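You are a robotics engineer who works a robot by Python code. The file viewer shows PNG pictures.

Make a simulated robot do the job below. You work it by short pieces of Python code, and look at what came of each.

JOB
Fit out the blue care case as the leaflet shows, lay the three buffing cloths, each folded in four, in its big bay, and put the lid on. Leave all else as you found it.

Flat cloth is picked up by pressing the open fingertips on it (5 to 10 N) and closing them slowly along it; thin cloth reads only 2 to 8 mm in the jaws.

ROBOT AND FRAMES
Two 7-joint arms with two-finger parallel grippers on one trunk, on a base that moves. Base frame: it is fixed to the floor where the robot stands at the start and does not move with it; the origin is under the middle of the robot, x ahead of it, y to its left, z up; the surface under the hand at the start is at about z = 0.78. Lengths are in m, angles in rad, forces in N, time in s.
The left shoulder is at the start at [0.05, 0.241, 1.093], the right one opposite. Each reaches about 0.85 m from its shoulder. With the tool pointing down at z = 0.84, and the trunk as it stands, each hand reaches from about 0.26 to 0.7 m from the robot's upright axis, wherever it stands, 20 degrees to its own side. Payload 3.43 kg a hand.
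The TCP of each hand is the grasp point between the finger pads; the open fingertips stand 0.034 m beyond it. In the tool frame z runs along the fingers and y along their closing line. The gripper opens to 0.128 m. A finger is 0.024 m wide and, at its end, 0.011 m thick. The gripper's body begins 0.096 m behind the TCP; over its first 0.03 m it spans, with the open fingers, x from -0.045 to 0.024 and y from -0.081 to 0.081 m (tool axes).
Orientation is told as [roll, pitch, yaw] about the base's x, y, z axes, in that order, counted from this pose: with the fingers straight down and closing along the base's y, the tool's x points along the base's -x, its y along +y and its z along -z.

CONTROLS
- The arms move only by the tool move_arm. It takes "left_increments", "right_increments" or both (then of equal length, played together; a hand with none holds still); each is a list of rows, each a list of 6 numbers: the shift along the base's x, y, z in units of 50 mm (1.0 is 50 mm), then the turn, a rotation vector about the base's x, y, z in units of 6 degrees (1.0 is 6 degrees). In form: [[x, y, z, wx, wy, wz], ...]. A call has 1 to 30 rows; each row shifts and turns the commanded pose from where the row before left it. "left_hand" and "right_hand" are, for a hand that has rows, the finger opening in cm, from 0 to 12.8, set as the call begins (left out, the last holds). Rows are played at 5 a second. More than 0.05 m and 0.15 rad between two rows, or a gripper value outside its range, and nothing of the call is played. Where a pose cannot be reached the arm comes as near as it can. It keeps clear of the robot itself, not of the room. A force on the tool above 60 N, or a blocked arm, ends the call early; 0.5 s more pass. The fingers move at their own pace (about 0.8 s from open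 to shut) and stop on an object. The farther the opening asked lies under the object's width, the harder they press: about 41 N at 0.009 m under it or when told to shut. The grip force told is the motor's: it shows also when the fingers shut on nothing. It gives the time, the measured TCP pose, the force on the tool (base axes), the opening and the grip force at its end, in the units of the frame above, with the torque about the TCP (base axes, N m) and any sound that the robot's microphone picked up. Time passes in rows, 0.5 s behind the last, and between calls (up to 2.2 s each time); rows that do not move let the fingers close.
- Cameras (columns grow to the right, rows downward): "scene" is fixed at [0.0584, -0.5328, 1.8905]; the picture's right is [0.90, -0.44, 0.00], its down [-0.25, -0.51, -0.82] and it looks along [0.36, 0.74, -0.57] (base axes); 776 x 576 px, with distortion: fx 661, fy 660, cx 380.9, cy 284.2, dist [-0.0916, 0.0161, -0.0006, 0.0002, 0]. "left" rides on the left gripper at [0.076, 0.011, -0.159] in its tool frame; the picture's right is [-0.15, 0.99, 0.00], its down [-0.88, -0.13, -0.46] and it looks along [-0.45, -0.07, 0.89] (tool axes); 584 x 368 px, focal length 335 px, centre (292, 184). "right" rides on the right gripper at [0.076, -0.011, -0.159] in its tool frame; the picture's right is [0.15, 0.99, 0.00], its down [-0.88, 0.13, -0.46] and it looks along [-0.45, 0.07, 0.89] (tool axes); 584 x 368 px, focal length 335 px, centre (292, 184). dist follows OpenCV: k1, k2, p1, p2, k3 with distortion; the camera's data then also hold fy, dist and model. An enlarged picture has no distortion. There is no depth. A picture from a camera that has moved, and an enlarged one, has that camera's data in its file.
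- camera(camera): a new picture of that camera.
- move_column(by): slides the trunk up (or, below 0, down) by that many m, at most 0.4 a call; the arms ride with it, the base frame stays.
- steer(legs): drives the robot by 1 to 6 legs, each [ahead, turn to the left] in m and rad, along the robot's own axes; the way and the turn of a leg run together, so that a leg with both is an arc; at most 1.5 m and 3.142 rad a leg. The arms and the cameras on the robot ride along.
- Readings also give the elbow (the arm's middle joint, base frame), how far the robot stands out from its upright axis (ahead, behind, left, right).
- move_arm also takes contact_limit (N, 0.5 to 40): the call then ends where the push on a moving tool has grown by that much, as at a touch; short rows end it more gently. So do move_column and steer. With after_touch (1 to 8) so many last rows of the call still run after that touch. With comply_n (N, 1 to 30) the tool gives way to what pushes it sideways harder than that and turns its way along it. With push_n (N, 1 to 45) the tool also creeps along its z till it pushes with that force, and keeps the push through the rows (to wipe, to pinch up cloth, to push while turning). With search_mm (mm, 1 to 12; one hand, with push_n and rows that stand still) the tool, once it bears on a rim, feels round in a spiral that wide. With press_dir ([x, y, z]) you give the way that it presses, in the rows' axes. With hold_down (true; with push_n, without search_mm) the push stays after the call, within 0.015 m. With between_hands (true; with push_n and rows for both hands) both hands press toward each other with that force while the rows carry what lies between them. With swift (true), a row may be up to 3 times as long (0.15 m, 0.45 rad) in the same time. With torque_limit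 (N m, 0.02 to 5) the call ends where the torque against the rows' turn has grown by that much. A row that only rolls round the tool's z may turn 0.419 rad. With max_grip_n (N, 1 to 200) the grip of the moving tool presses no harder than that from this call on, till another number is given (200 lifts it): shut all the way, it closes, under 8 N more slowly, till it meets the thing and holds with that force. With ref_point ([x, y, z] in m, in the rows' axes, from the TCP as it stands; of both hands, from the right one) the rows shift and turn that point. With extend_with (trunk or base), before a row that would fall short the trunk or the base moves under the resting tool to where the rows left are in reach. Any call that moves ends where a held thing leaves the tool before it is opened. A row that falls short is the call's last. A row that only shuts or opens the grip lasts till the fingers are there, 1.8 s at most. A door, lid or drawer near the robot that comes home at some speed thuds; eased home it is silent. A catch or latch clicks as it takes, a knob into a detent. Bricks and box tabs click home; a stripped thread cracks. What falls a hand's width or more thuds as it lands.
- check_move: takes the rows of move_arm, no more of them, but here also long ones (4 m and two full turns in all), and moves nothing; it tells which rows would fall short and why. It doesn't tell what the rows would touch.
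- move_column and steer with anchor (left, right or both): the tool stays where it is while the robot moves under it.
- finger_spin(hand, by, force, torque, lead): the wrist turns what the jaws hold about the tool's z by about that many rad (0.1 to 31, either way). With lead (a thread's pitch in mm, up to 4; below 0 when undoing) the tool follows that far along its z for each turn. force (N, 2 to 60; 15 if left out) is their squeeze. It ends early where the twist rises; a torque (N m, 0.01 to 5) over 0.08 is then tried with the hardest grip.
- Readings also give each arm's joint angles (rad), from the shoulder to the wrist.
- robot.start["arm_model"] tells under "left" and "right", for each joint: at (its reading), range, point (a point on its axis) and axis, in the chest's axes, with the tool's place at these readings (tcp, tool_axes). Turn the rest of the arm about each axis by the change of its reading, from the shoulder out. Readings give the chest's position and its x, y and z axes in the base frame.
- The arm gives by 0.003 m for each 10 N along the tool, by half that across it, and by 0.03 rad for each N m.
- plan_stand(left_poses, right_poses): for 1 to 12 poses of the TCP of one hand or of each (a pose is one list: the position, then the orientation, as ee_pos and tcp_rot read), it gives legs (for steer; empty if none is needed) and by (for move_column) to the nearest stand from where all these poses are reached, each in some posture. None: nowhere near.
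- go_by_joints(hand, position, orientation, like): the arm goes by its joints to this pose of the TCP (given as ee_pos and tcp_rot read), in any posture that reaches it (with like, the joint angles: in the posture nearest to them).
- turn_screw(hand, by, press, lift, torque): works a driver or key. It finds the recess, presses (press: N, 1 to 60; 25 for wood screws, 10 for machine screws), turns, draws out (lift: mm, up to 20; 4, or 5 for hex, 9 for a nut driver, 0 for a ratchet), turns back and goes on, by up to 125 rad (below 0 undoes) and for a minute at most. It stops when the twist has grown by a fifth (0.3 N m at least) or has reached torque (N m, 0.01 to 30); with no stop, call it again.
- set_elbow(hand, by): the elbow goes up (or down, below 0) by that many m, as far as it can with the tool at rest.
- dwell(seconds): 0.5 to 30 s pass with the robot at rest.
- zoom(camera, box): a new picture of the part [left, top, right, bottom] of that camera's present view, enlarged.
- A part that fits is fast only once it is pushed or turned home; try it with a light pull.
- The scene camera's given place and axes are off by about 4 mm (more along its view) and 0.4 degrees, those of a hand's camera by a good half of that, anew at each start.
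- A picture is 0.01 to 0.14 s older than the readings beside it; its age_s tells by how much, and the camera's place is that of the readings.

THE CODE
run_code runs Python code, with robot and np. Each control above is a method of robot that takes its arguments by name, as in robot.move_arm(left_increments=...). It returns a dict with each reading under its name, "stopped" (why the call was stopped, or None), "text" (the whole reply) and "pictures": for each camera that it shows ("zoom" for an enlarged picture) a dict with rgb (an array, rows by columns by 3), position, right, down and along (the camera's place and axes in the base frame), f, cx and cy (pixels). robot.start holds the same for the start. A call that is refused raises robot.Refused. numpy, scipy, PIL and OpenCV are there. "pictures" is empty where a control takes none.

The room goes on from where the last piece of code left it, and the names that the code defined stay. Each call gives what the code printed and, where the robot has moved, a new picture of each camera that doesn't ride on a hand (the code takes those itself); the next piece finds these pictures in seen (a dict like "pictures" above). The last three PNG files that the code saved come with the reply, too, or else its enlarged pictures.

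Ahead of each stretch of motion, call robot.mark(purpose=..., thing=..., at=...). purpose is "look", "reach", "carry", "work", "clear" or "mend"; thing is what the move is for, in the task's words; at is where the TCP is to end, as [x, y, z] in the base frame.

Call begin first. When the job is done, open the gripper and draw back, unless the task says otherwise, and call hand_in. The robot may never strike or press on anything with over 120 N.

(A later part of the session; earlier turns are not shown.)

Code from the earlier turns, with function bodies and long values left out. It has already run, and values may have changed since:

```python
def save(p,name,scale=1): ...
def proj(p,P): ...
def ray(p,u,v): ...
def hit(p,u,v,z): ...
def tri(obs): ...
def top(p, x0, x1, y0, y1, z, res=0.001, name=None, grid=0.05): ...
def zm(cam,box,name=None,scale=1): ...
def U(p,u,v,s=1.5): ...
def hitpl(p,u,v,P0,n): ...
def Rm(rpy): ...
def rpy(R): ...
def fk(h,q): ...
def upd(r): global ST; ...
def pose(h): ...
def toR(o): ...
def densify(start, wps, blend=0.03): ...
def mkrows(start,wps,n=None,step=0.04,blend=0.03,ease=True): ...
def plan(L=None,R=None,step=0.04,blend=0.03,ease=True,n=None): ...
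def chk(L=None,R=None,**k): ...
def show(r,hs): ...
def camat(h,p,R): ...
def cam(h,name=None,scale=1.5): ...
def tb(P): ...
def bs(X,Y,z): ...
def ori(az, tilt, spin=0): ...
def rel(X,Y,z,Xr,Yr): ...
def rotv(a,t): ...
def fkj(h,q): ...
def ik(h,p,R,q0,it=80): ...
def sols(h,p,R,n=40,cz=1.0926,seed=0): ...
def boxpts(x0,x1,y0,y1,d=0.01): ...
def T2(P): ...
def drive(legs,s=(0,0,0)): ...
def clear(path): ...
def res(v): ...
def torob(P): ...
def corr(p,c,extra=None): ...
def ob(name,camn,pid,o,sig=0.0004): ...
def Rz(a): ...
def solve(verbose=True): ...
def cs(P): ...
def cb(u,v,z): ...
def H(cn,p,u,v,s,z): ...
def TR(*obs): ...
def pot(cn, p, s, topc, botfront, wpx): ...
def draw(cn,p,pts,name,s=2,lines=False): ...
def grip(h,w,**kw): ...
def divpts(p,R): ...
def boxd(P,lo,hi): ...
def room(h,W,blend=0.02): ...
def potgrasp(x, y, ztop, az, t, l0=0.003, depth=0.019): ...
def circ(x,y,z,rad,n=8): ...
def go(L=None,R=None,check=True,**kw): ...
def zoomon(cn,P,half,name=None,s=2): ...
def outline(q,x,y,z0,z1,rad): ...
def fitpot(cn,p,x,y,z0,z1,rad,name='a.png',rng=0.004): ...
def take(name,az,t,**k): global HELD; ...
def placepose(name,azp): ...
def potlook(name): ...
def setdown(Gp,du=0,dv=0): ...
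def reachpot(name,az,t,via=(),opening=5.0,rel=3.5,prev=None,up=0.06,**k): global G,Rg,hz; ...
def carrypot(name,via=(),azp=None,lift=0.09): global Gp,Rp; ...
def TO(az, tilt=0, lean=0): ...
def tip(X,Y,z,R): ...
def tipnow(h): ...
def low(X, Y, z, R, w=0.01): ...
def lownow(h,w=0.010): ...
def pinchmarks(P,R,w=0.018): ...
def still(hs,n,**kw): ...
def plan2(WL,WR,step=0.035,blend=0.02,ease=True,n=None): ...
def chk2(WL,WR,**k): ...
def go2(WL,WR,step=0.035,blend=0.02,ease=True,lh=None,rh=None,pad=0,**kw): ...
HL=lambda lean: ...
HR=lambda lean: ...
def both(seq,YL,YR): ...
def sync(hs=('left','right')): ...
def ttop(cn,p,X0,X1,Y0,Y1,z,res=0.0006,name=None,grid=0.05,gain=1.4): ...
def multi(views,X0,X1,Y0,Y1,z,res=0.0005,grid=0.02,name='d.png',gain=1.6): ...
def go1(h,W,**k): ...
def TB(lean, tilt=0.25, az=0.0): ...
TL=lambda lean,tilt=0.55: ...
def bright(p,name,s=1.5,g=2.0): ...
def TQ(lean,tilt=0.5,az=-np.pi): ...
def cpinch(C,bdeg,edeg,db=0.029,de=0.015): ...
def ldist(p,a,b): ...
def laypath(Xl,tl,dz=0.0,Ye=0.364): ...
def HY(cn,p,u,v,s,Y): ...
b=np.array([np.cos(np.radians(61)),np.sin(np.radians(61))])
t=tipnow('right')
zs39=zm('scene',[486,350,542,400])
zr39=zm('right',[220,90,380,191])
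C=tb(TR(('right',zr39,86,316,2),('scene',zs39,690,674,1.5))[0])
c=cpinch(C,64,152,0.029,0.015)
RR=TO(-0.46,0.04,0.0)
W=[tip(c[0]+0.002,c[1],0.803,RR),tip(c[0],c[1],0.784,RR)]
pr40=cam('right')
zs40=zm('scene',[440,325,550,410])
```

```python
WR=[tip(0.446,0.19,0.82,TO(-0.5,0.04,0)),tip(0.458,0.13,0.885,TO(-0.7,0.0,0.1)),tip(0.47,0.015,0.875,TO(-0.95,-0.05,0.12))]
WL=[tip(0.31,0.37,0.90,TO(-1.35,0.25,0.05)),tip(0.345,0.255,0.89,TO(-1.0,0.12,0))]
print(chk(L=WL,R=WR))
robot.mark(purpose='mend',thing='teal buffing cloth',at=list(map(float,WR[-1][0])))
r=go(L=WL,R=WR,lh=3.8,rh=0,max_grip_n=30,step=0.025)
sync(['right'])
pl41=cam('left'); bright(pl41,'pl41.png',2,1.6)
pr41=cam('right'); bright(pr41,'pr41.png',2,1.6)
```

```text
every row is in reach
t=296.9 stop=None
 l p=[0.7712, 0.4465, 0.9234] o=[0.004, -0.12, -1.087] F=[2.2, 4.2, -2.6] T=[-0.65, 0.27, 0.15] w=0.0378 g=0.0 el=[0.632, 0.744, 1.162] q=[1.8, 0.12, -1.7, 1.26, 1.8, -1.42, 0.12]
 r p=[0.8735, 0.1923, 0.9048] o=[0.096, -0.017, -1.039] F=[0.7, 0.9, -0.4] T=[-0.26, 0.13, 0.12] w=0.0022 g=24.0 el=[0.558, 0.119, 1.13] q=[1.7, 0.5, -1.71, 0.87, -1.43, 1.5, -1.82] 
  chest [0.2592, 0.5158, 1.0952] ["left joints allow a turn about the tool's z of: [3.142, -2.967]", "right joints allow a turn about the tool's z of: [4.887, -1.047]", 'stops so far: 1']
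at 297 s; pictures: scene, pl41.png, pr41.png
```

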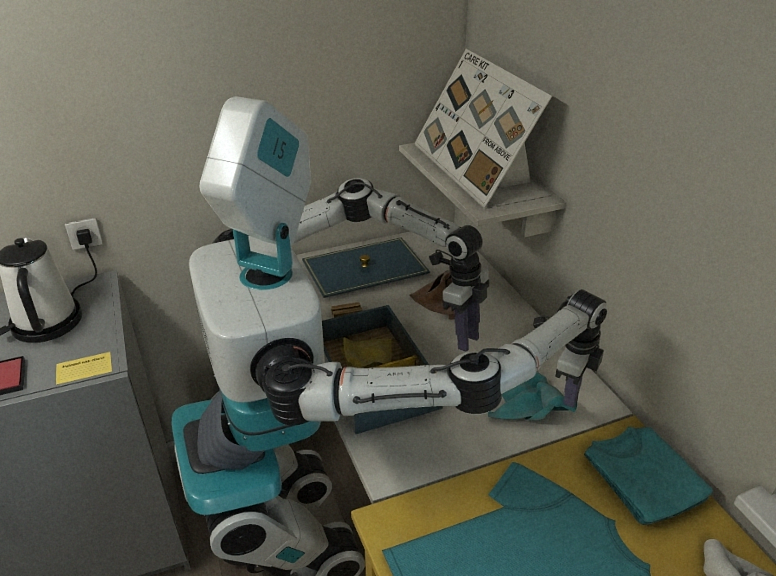

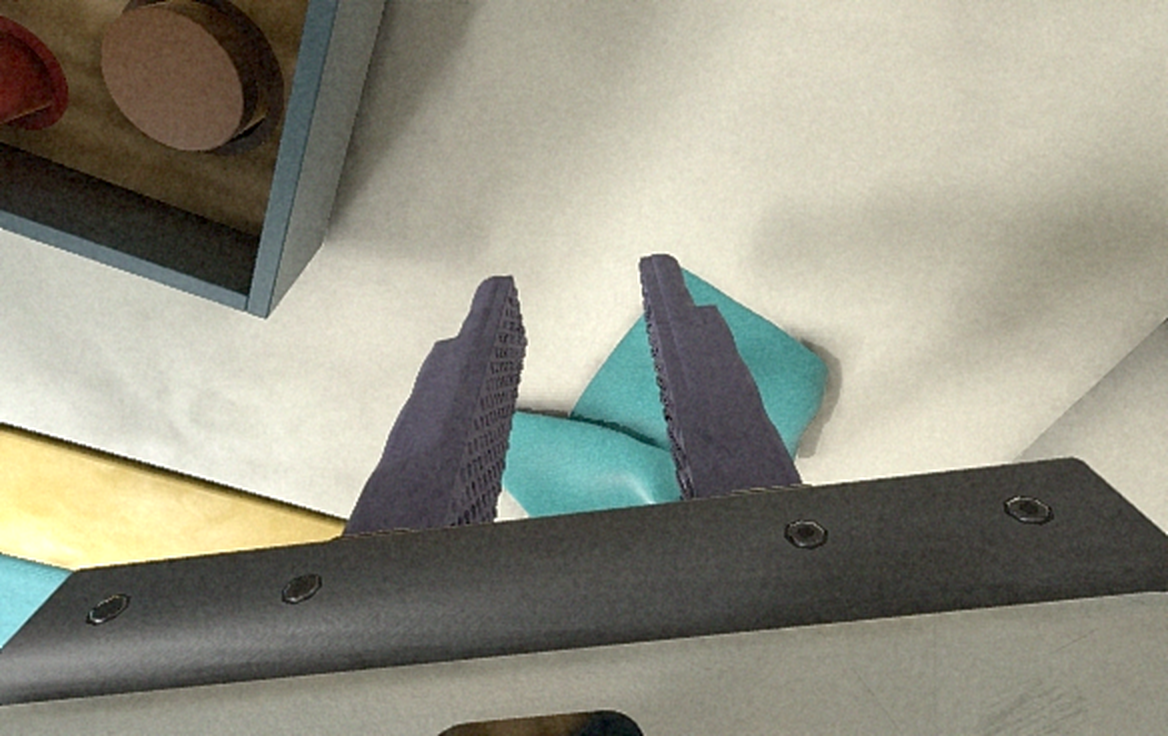

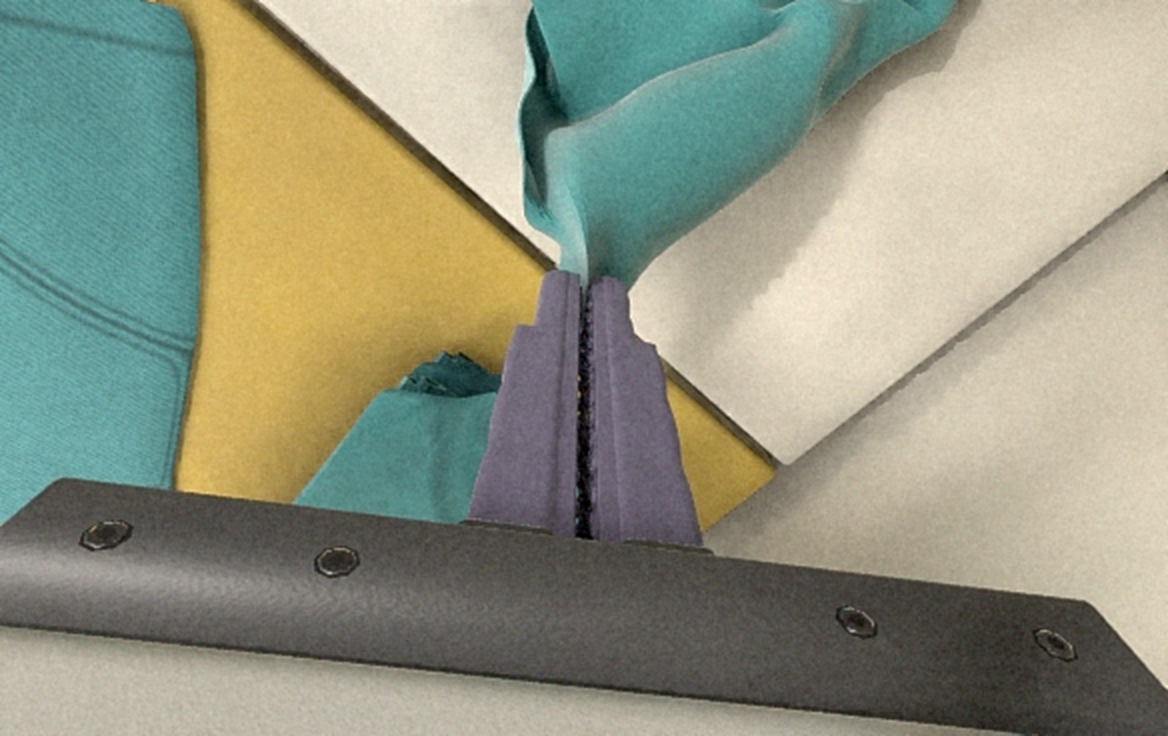

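```python
zs41=zm('scene',[475,360,595,440]); bright(zs41,'zs41.png',1.5,1.6)
zl41=zm('left',[230,120,430,270]); bright(zl41,'zl41.png',2,1.4)
zr41=zm('right',[240,0,490,157]); bright(zr41,'zr41.png',2,1.4)
```

```text
at 297 s; pictures: zs41.png, zl41.png, zr41.png
```

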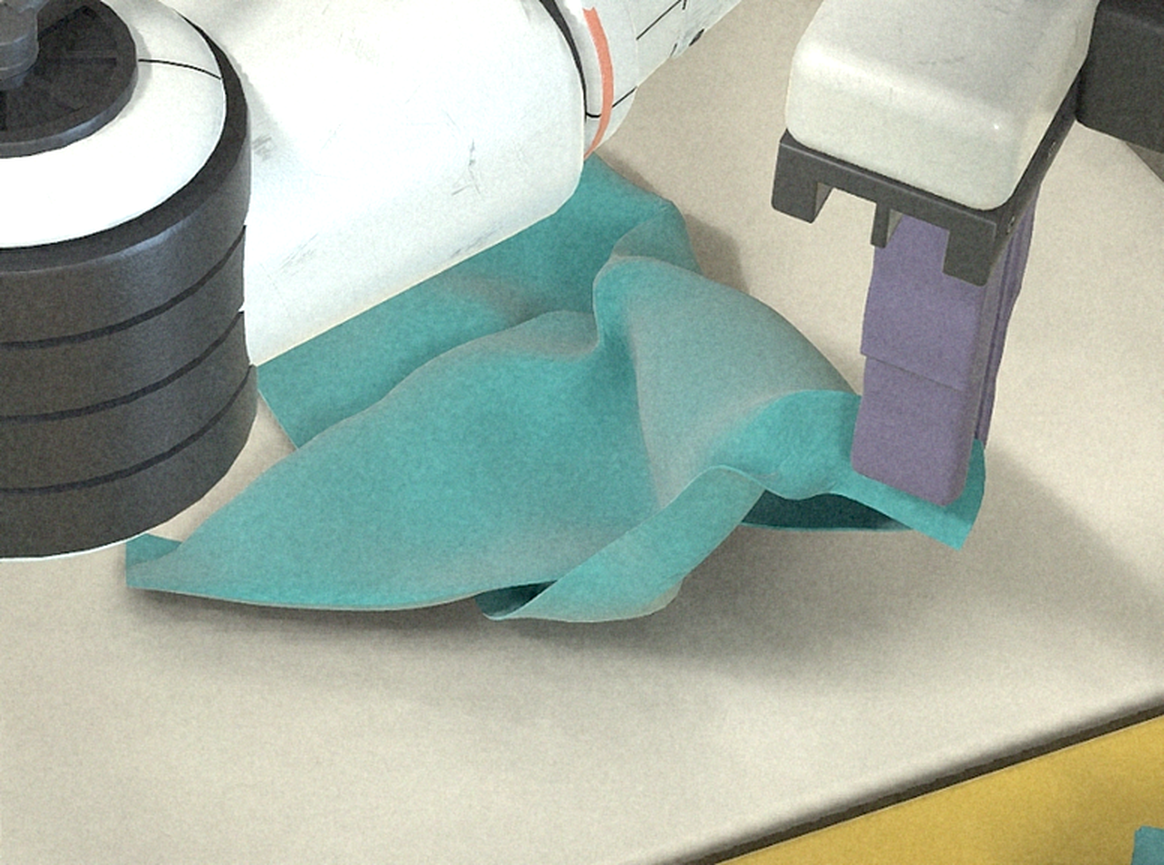

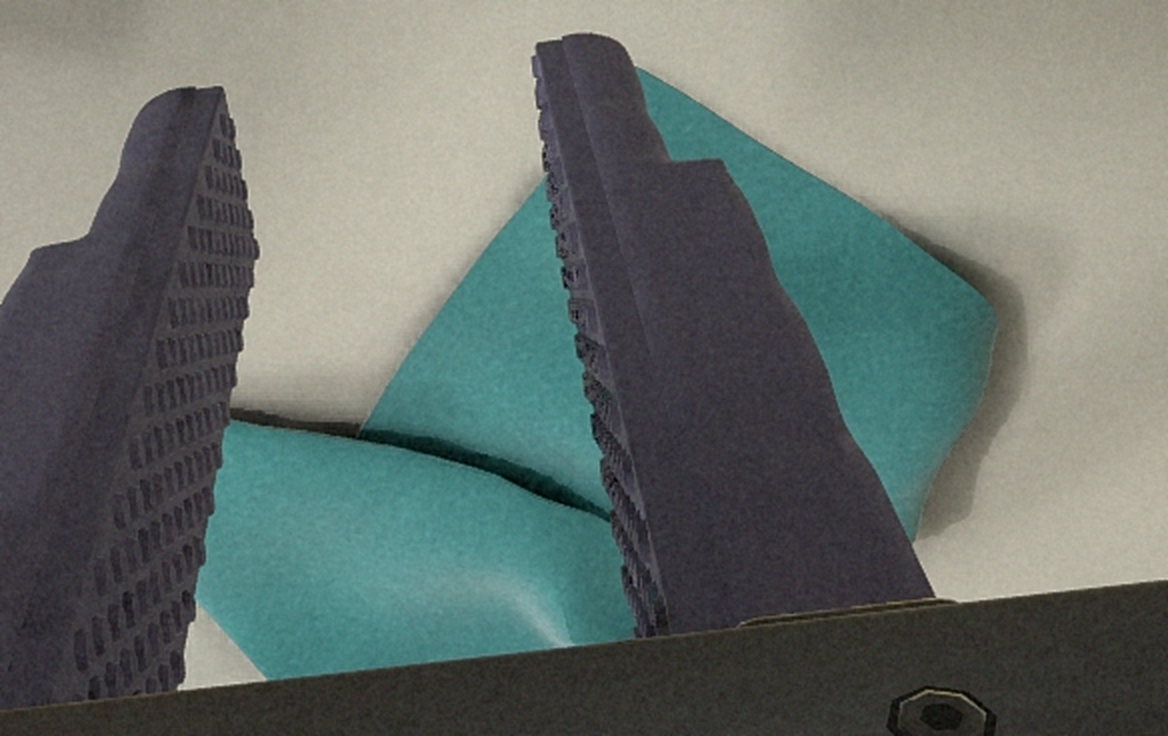

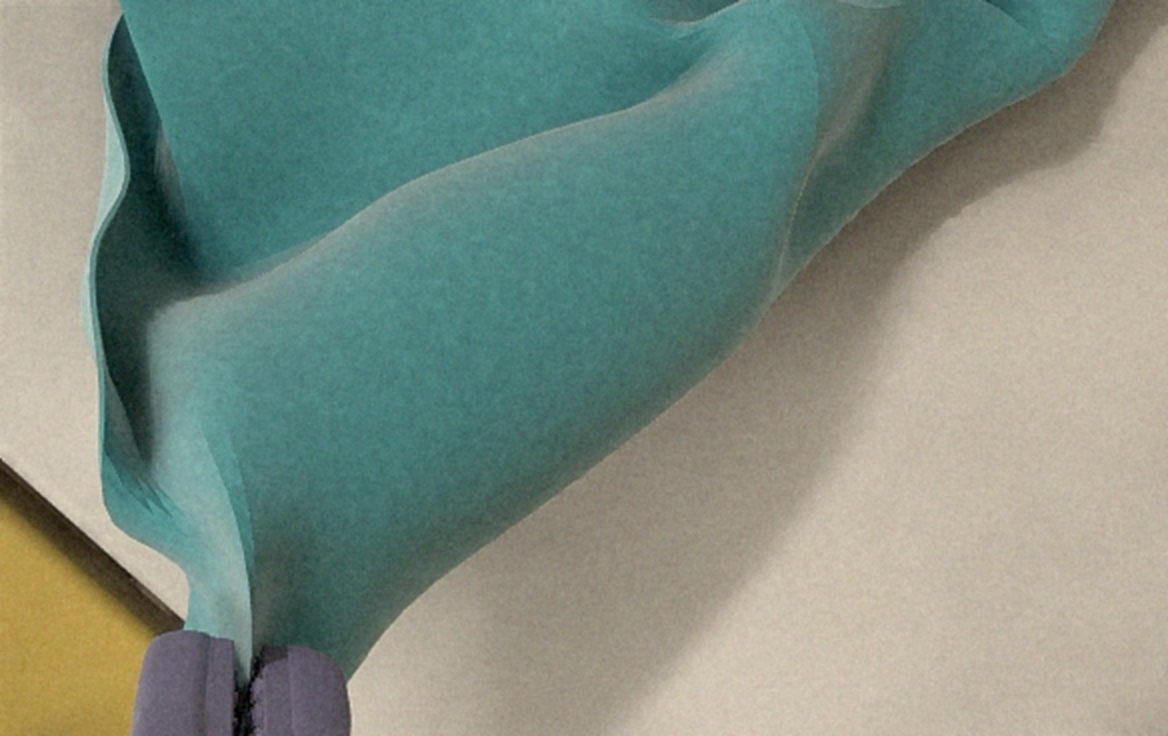

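```python
WR=[tip(0.445,0.05,0.95,TO(-1.1,0.0,0.15)),tip(0.39,0.10,1.06,TO(-1.4,0.15,0.3)),tip(0.36,0.12,1.125,TO(-1.57,0.3,0.4))]
WL=[tip(0.345,0.30,0.92,TO(-1.25,0.4,0.1)),tip(0.35,0.30,0.985,TO(-1.57,0.8,0.2))]
print(chk(L=WL,R=WR),room('left',WL),room('right',WR))
robot.mark(purpose='mend',thing='teal buffing cloth',at=list(map(float,WR[-1][0])))
r=go(L=WL,R=WR,lh=5,step=0.03)
robot.dwell(seconds=0.6)
zs42=zm('scene',[450,250,600,420]); bright(zs42,'zs42.png',1.5,1.6)
pl42=cam('left'); bright(pl42,'pl42.png',2,1.6)
pr42=cam('right'); bright(pr42,'pr42.png',2,1.6)
```

```text
every row is in reach {'shelf': -0.001} {}
Traceback (most recent call last):
  File "code144", line 5, in <module>
    r=go(L=WL,R=WR,lh=5,step=0.03)
  File "code43", line 10, in go
    if d and min(d.values())<0.008: raise RuntimeError(('room',h,d))
                                    ^^^^^^^^^^^^^^^^^^^^^^^^^^^^^^^^
RuntimeError: ('room', 'left', {'shelf': -0.001})
at 297 s; pictures: scene
```

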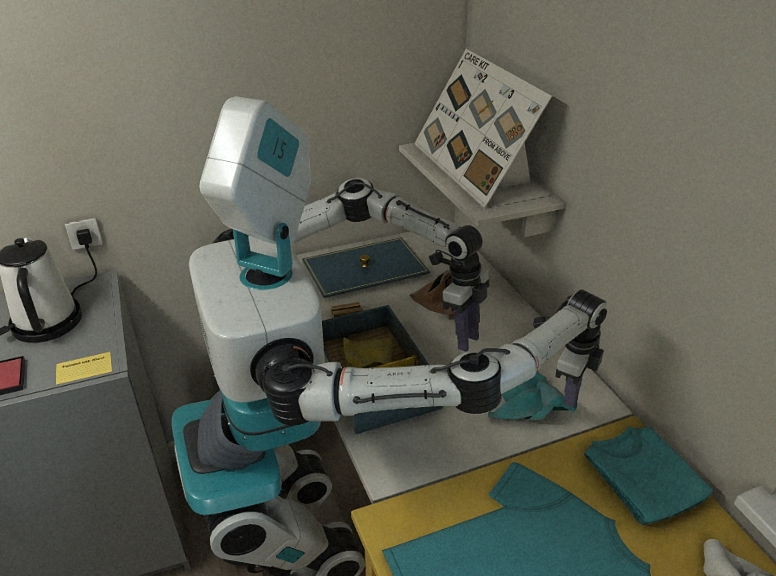

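```python
WR=[tip(0.44,0.04,0.95,TO(-1.1,0.0,0.15)),tip(0.37,0.085,1.06,TO(-1.4,0.15,0.25)),tip(0.33,0.10,1.125,TO(-1.57,0.3,0.3))]
WL=[tip(0.33,0.285,0.915,TO(-1.25,0.4,0.1)),tip(0.315,0.275,0.965,TO(-1.57,0.8,0.2))]
print(chk(L=WL,R=WR),room('left',WL),room('right',WR))
robot.mark(purpose='mend',thing='teal buffing cloth',at=list(map(float,WR[-1][0])))
r=go(L=WL,R=WR,lh=5,step=0.03)
zs42=zm('scene',[430,250,580,420]); bright(zs42,'zs42.png',1.5,1.6)
pl42=cam('left'); bright(pl42,'pl42.png',2,1.6)
pr42=cam('right'); bright(pr42,'pr42.png',2,1.6)
```

```text
every row is in reach {'shelf': 0.039} {}
t=299.9 stop=None
 l p=[0.7425, 0.4911, 0.9871] o=[0.293, -0.784, -1.857] F=[-0.9, 2.5, -2.8] T=[-0.56, -0.27, 0.16] w=0.0498 g=0.0 el=[0.585, 0.927, 1.103] q=[1.59, 0.74, -1.43, 1.82, 1.89, -0.93, -0.65]
 r p=[0.736, 0.301, 1.1565] o=[0.309, -0.286, -1.751] F=[0.7, 1.1, -1.8] T=[-0.23, 0.03, 0.08] w=0.0022 g=23.9 el=[0.481, 0.156, 1.311] q=[2.41, 0.39, -1.89, 1.43, -1.23, 1.81, -0.62] 
  chest [0.2591, 0.5157, 1.0957] ["left joints allow a turn about the tool's z of: [2.269, -4.189]", "right joints allow a turn about the tool's z of: [3.84, -2.443]", 'stops so far: 1']
at 301 s; pictures: scene, zs42.png, pl42.png, pr42.png
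```

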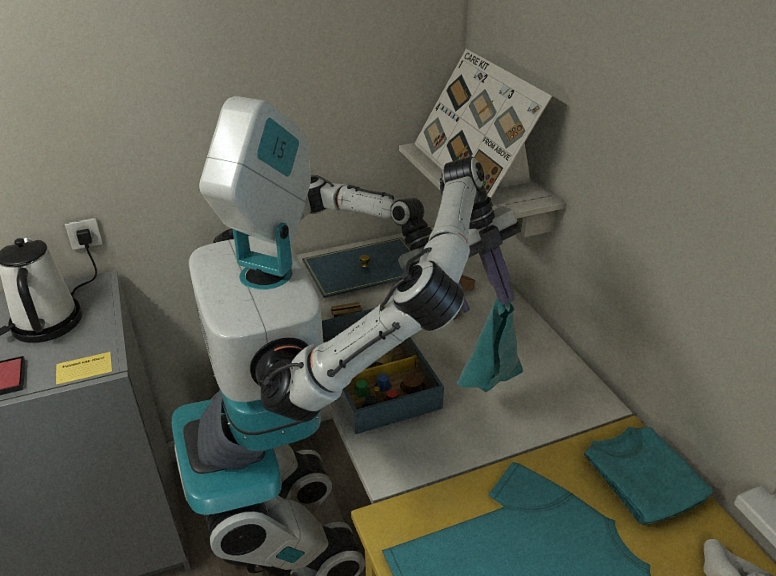

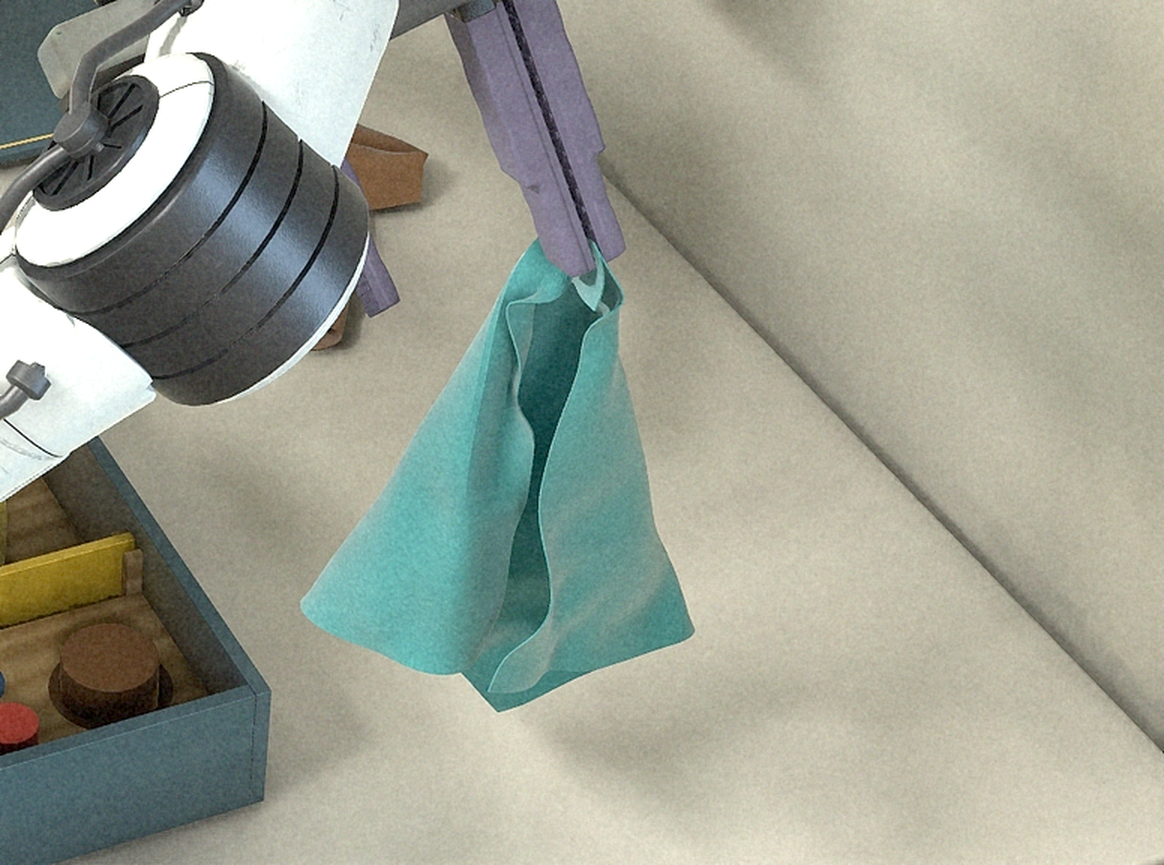

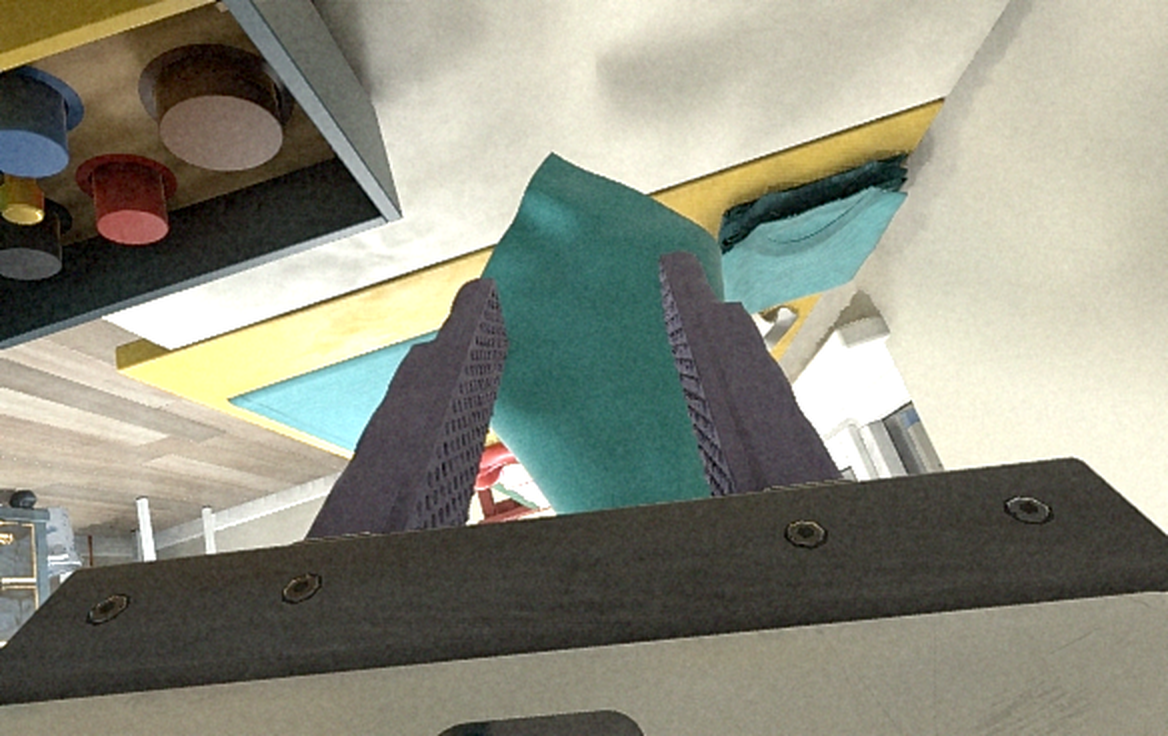

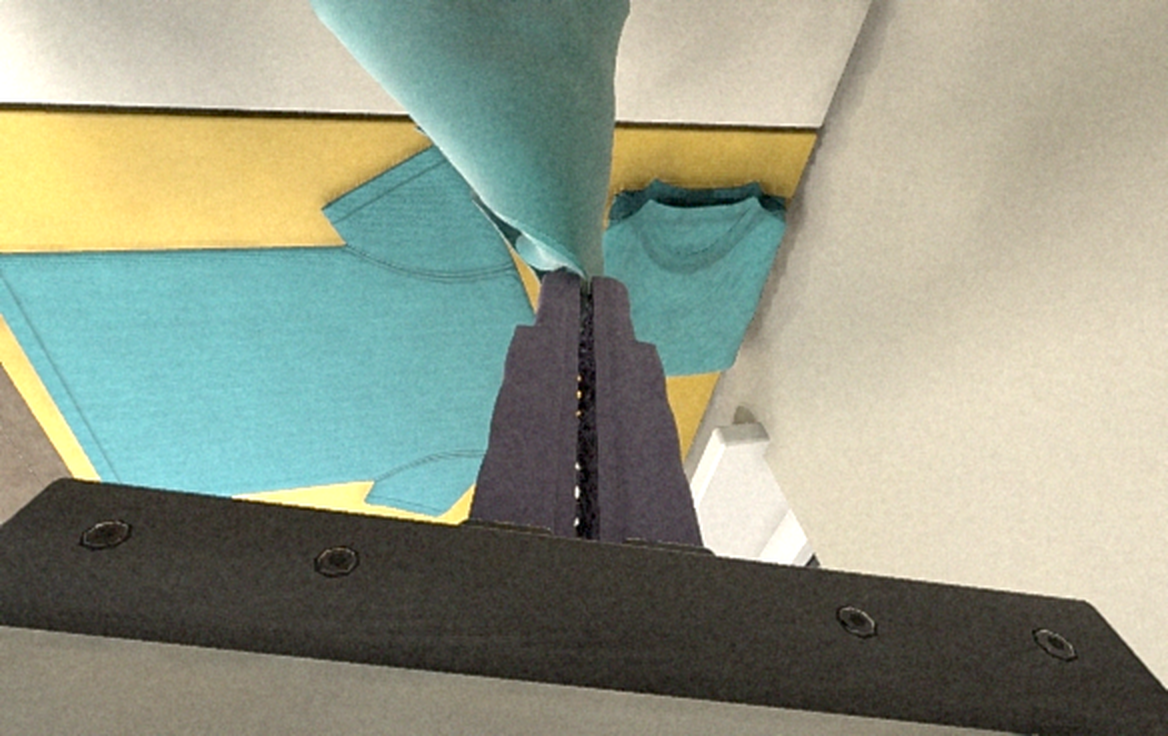

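```python
zs43=zm('scene',[455,340,530,400]); bright(zs43,'zs43.png',1.5,1.5)
zs44=zm('scene',[470,290,530,350]); bright(zs44,'zs44.png',1.5,1.5)
print(tb(TR(('scene',zs42,500,712,1.5),('left',pl42,552,153,2))[0]),tipnow('right'))
```

```text
[0.3395 0.1504 0.8265] [0.3296 0.1002 1.1254]
at 304 s; pictures: zs43.png, zs44.png
```

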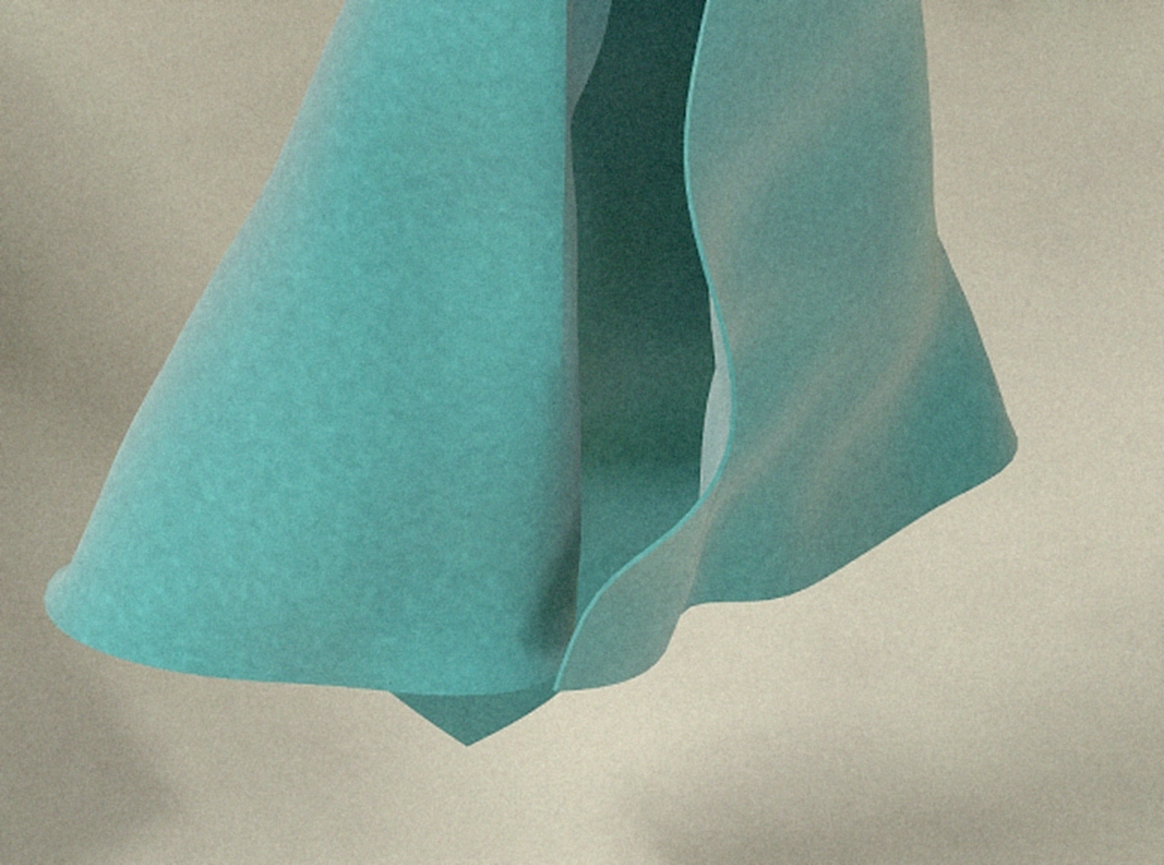

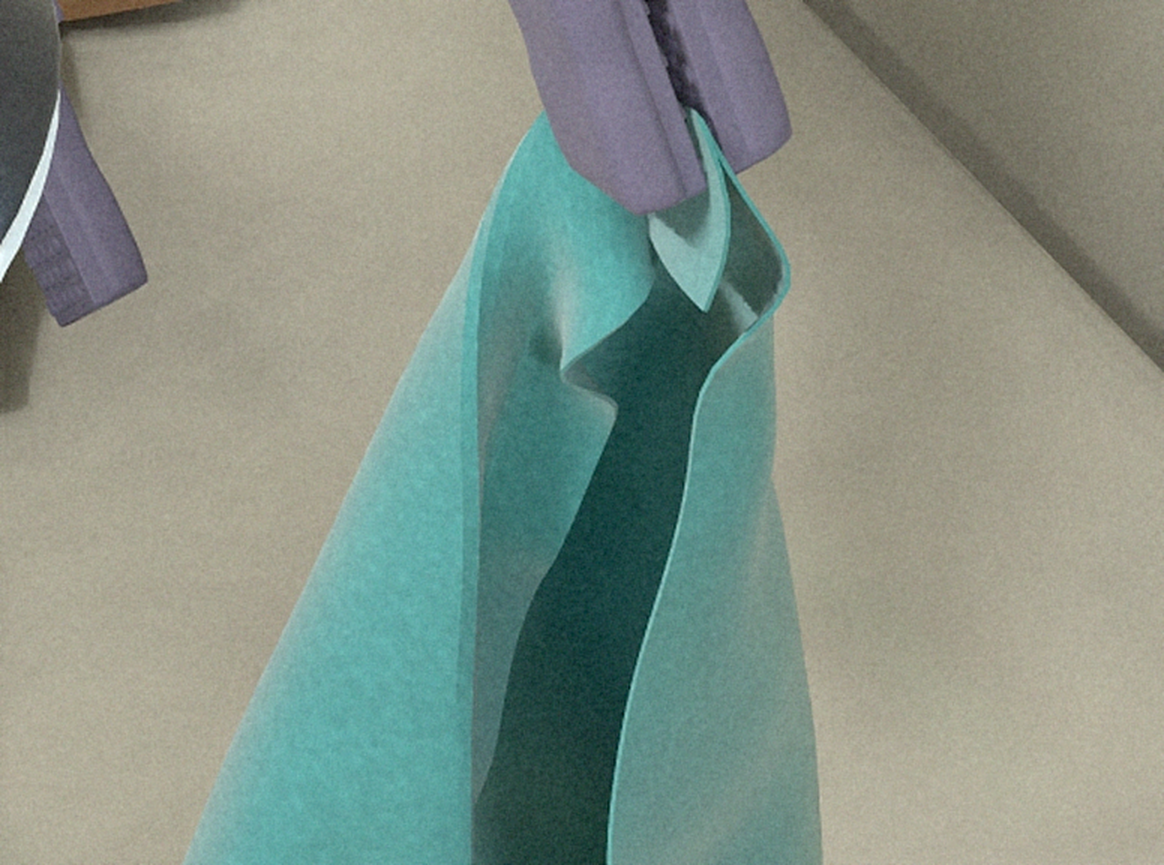

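```python
WR=[tip(0.295,0.055,1.11,TO(-2.2,0.2,0.2)),tip(0.33,0.09,1.062,TO(-2.36,0.0,0.15)),tip(0.40,0.16,1.0,TO(-2.36,-0.2,0.15)),tip(0.47,0.23,0.925,TO(-2.36,-0.35,0.15)),tip(0.535,0.295,0.825,TO(-2.36,-0.45,0.15))]
WL=[tip(0.30,0.36,0.95,TO(-1.45,0.55,0.15)),tip(0.295,0.42,0.92,TO(-1.2,0.4,0.1))]
print(chk(L=WL,R=WR),room('left',WL),room('right',WR))
```

```text
every row is in reach {'shelf': 0.039} {}
at 306 s; pictures: scene
```

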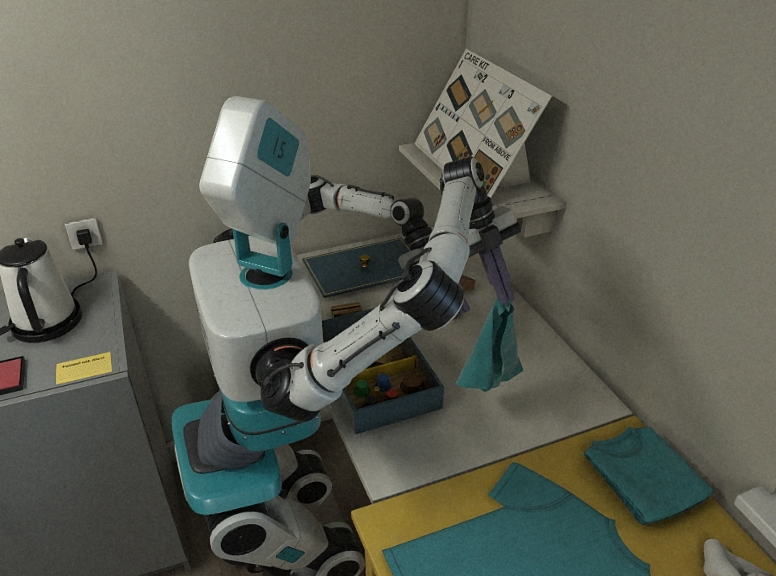

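```python
robot.mark(purpose='mend',thing='teal buffing cloth',at=list(map(float,WR[-1][0])))
r=go(L=WL,R=WR,step=0.02)
zs45=zm('scene',[440,310,580,430]); bright(zs45,'zs45.png',1.5,1.6)
pl45=cam('left'); bright(pl45,'pl45.png',2,1.6)
```

```text
t=313.3 stop=None
 l p=[0.7307, 0.6239, 0.9503] o=[0.106, -0.438, -1.33] F=[-0.5, 1.1, -1.7] T=[-0.26, -0.28, 0.15] w=0.0498 g=0.0 el=[0.539, 0.977, 1.134] q=[1.77, 0.96, -1.58, 2.0, 1.71, -1.21, -0.17]
 r p=[0.9506, 0.4572, 0.8535] o=[0.12, 0.555, -2.391] F=[1.5, 1.5, -1.7] T=[-0.18, 0.11, -0.01] w=0.0022 g=24.3 el=[0.597, 0.231, 1.119] q=[1.67, 0.11, -1.99, 0.9, -1.33, 0.76, -0.01] 
  chest [0.2591, 0.5155, 1.0955] ["left joints allow a turn about the tool's z of: [2.793, -3.142]", "right joints allow a turn about the tool's z of: [3.316, -2.967]", 'stops so far: 1']
at 313 s; pictures: scene, zs45.png, pl45.png
```

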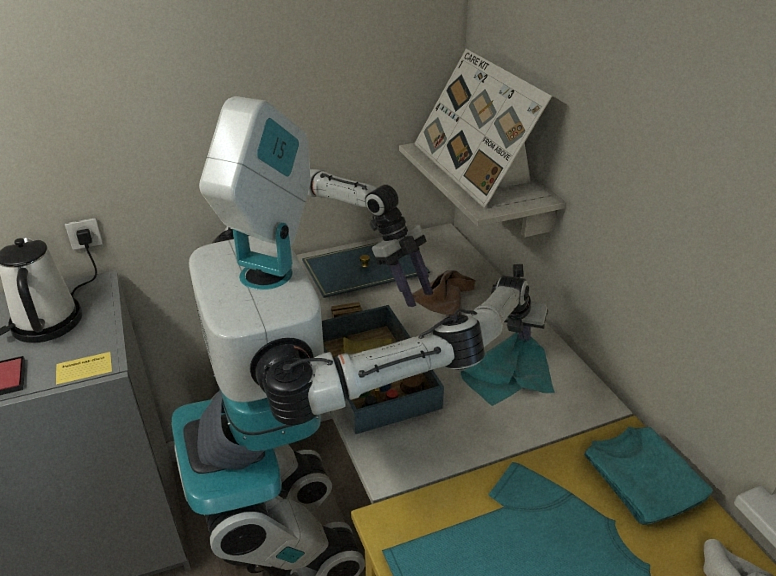

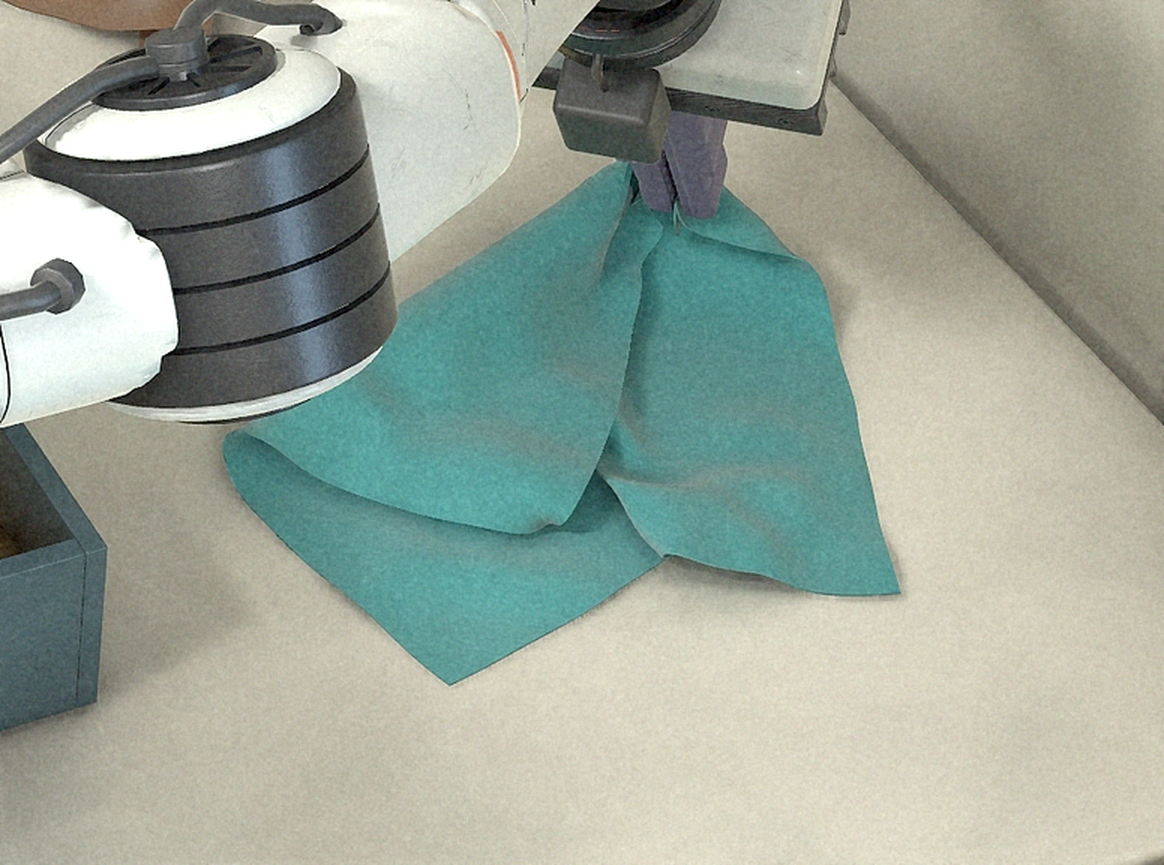

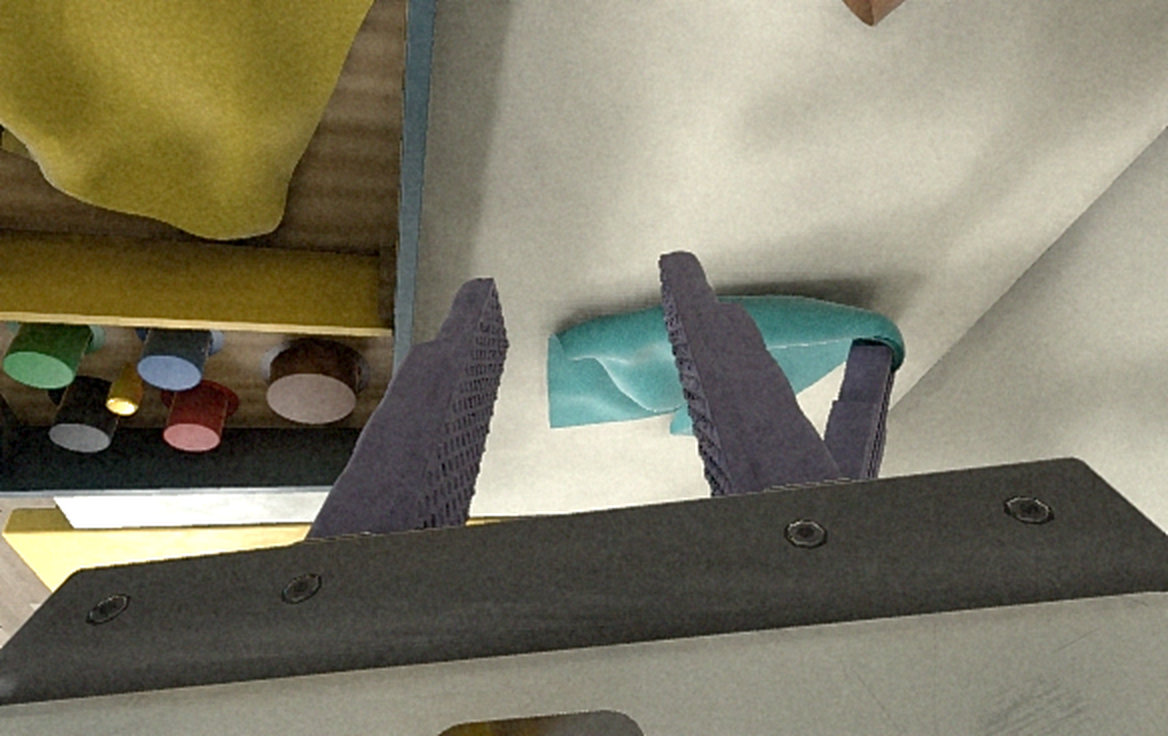

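```python
P={}
for n,(u,v) in dict(Q=(900,593),e1=(820,593),e2=(760,576),b1=(878,510),b2=(857,425)).items():
    P[n]=tb(H('scene',zs45,u,v,1.5,0.781)); d=P[n]-P['Q']; print(n,np.round(P[n],4),np.round(np.degrees(np.arctan2(d[1],d[0])),1),np.round(np.linalg.norm(d),3))
for n,(u,v) in dict(D=(450,684),de=(560,625),db=(350,597)).items():
    P[n]=tb(H('scene',zs45,u,v,1.5,0.781)); d=P[n]-P['D']; print(n,np.round(P[n],4),np.round(np.degrees(np.arctan2(d[1],d[0])),1),np.round(np.linalg.norm(d),3))
c=cpinch(P['Q'],68,158)
RR=TO(-0.38,0.2,0)
WR=[tip(0.52,0.275,0.86,TO(-2.2,-0.42,0.17)),tip(0.50,0.21,0.875,TO(-1.3,-0.15,0.25)),tip(c[0]-0.006,c[1]+0.002,0.825,RR)]
for tl in (0.1,0.15,0.2): print(tl,chk(R=WR+[tip(c[0],c[1],0.779,TO(-0.38,tl,0))]))
```

```text
Q [0.5191 0.1265 0.781 ] 0.0 0.0
e1 [0.4943 0.1364 0.781 ] 158.3 0.027
e2 [0.48   0.1507 0.781 ] 148.2 0.046
b1 [0.5349 0.1633 0.781 ] 66.8 0.04
b2 [0.5523 0.2025 0.781 ] 66.4 0.083
D [0.3585 0.1451 0.781 ] 0.0 0.0
de [0.4058 0.1554 0.781 ] 12.3 0.048
db [0.3474 0.1928 0.781 ] 103.1 0.049
0.1 right hand would fall short: row 19, 20 (row 19: the arm is stretched; short by 0.005 m and 0.017 rad; no clear posture reaches the last pose from here; it does with the base 0.1 m ahead and 0.0 to the left; it does with the tool turned by [0.157, -0.489, 0.035] rad about the base axes; with extend_with the robot looks for a place from which the rows are in reach)
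0.15 right hand would fall short: row 20 (row 20: joint 4 at its end (1 is at the shoulder); short by 0.013 m and 0.017 rad; no clear posture reaches the last pose from here; it does with the base 0.1 m ahead and 0.0 to the left; it does with the tool turned by [0.087, -0.244, 0.035] rad about the base axes; with extend_with the robot looks for a place from which the rows are in reach)
0.2 every row is in reach
at 313 s; pictures: scene
```

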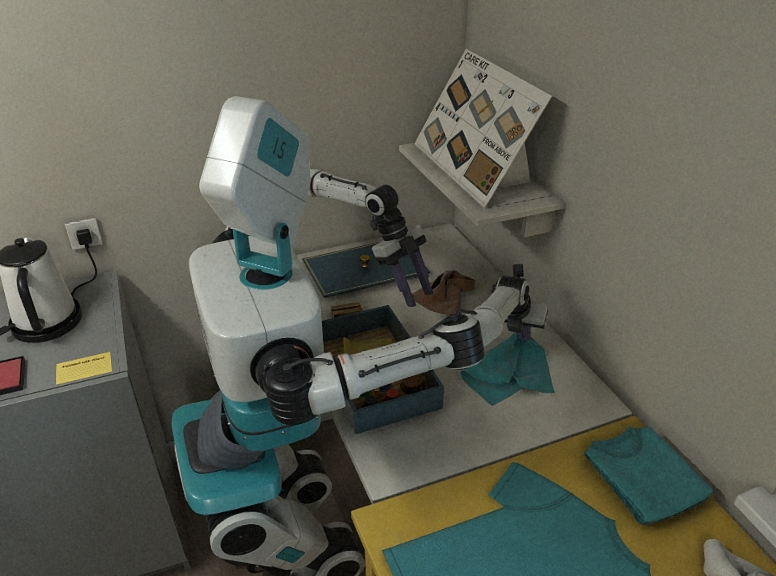

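```python
RR=TO(-0.39,0.24,0)
WR=[tip(0.52,0.28,0.862,TO(-2.2,-0.42,0.17)),tip(0.50,0.21,0.875,TO(-1.3,-0.15,0.25)),tip(c[0]-0.006,c[1]+0.002,0.818,RR)]
robot.mark(purpose='clear',thing='teal buffing cloth',at=list(map(float,WR[0][0])))
grip('right',3.8)
robot.mark(purpose='reach',thing='teal buffing cloth',at=list(map(float,WR[-1][0])))
r=go(R=WR,rh=3.8)
pr46=cam('right'); bright(pr46,'pr46.png',2,1.6)
zs46=zm('scene',[440,310,580,430]); bright(zs46,'zs46.png',1.5,1.6)
```

```text
t=314.0 stop=None
 r p=[0.9506, 0.4572, 0.8535] o=[0.12, 0.557, -2.391] F=[1.9, 1.2, -1.4] T=[-0.12, 0.17, -0.01] w=0.0381 g=0.0 el=[0.597, 0.231, 1.119] q=[1.67, 0.11, -1.99, 0.9, -1.33, 0.76, -0.01] 
  chest [0.2591, 0.5156, 1.0955] ["right joints allow a turn about the tool's z of: [3.316, -2.967]", 'stops so far: 1']
t=318.3 stop=None
 r p=[0.923, 0.3387, 0.8504] o=[-0.002, -0.236, -0.483] F=[0.5, 2.1, 0.2] T=[-0.39, 0.01, -0.07] w=0.0381 g=0.0 el=[0.599, 0.249, 1.115] q=[1.66, 0.05, -1.94, 0.63, -1.42, 1.3, -2.16] 
  chest [0.2591, 0.5155, 1.0955] ["right joints allow a turn about the tool's z of: [5.236, -0.698]", 'stops so far: 1']
at 318 s; pictures: scene, pr46.png, zs46.png
```

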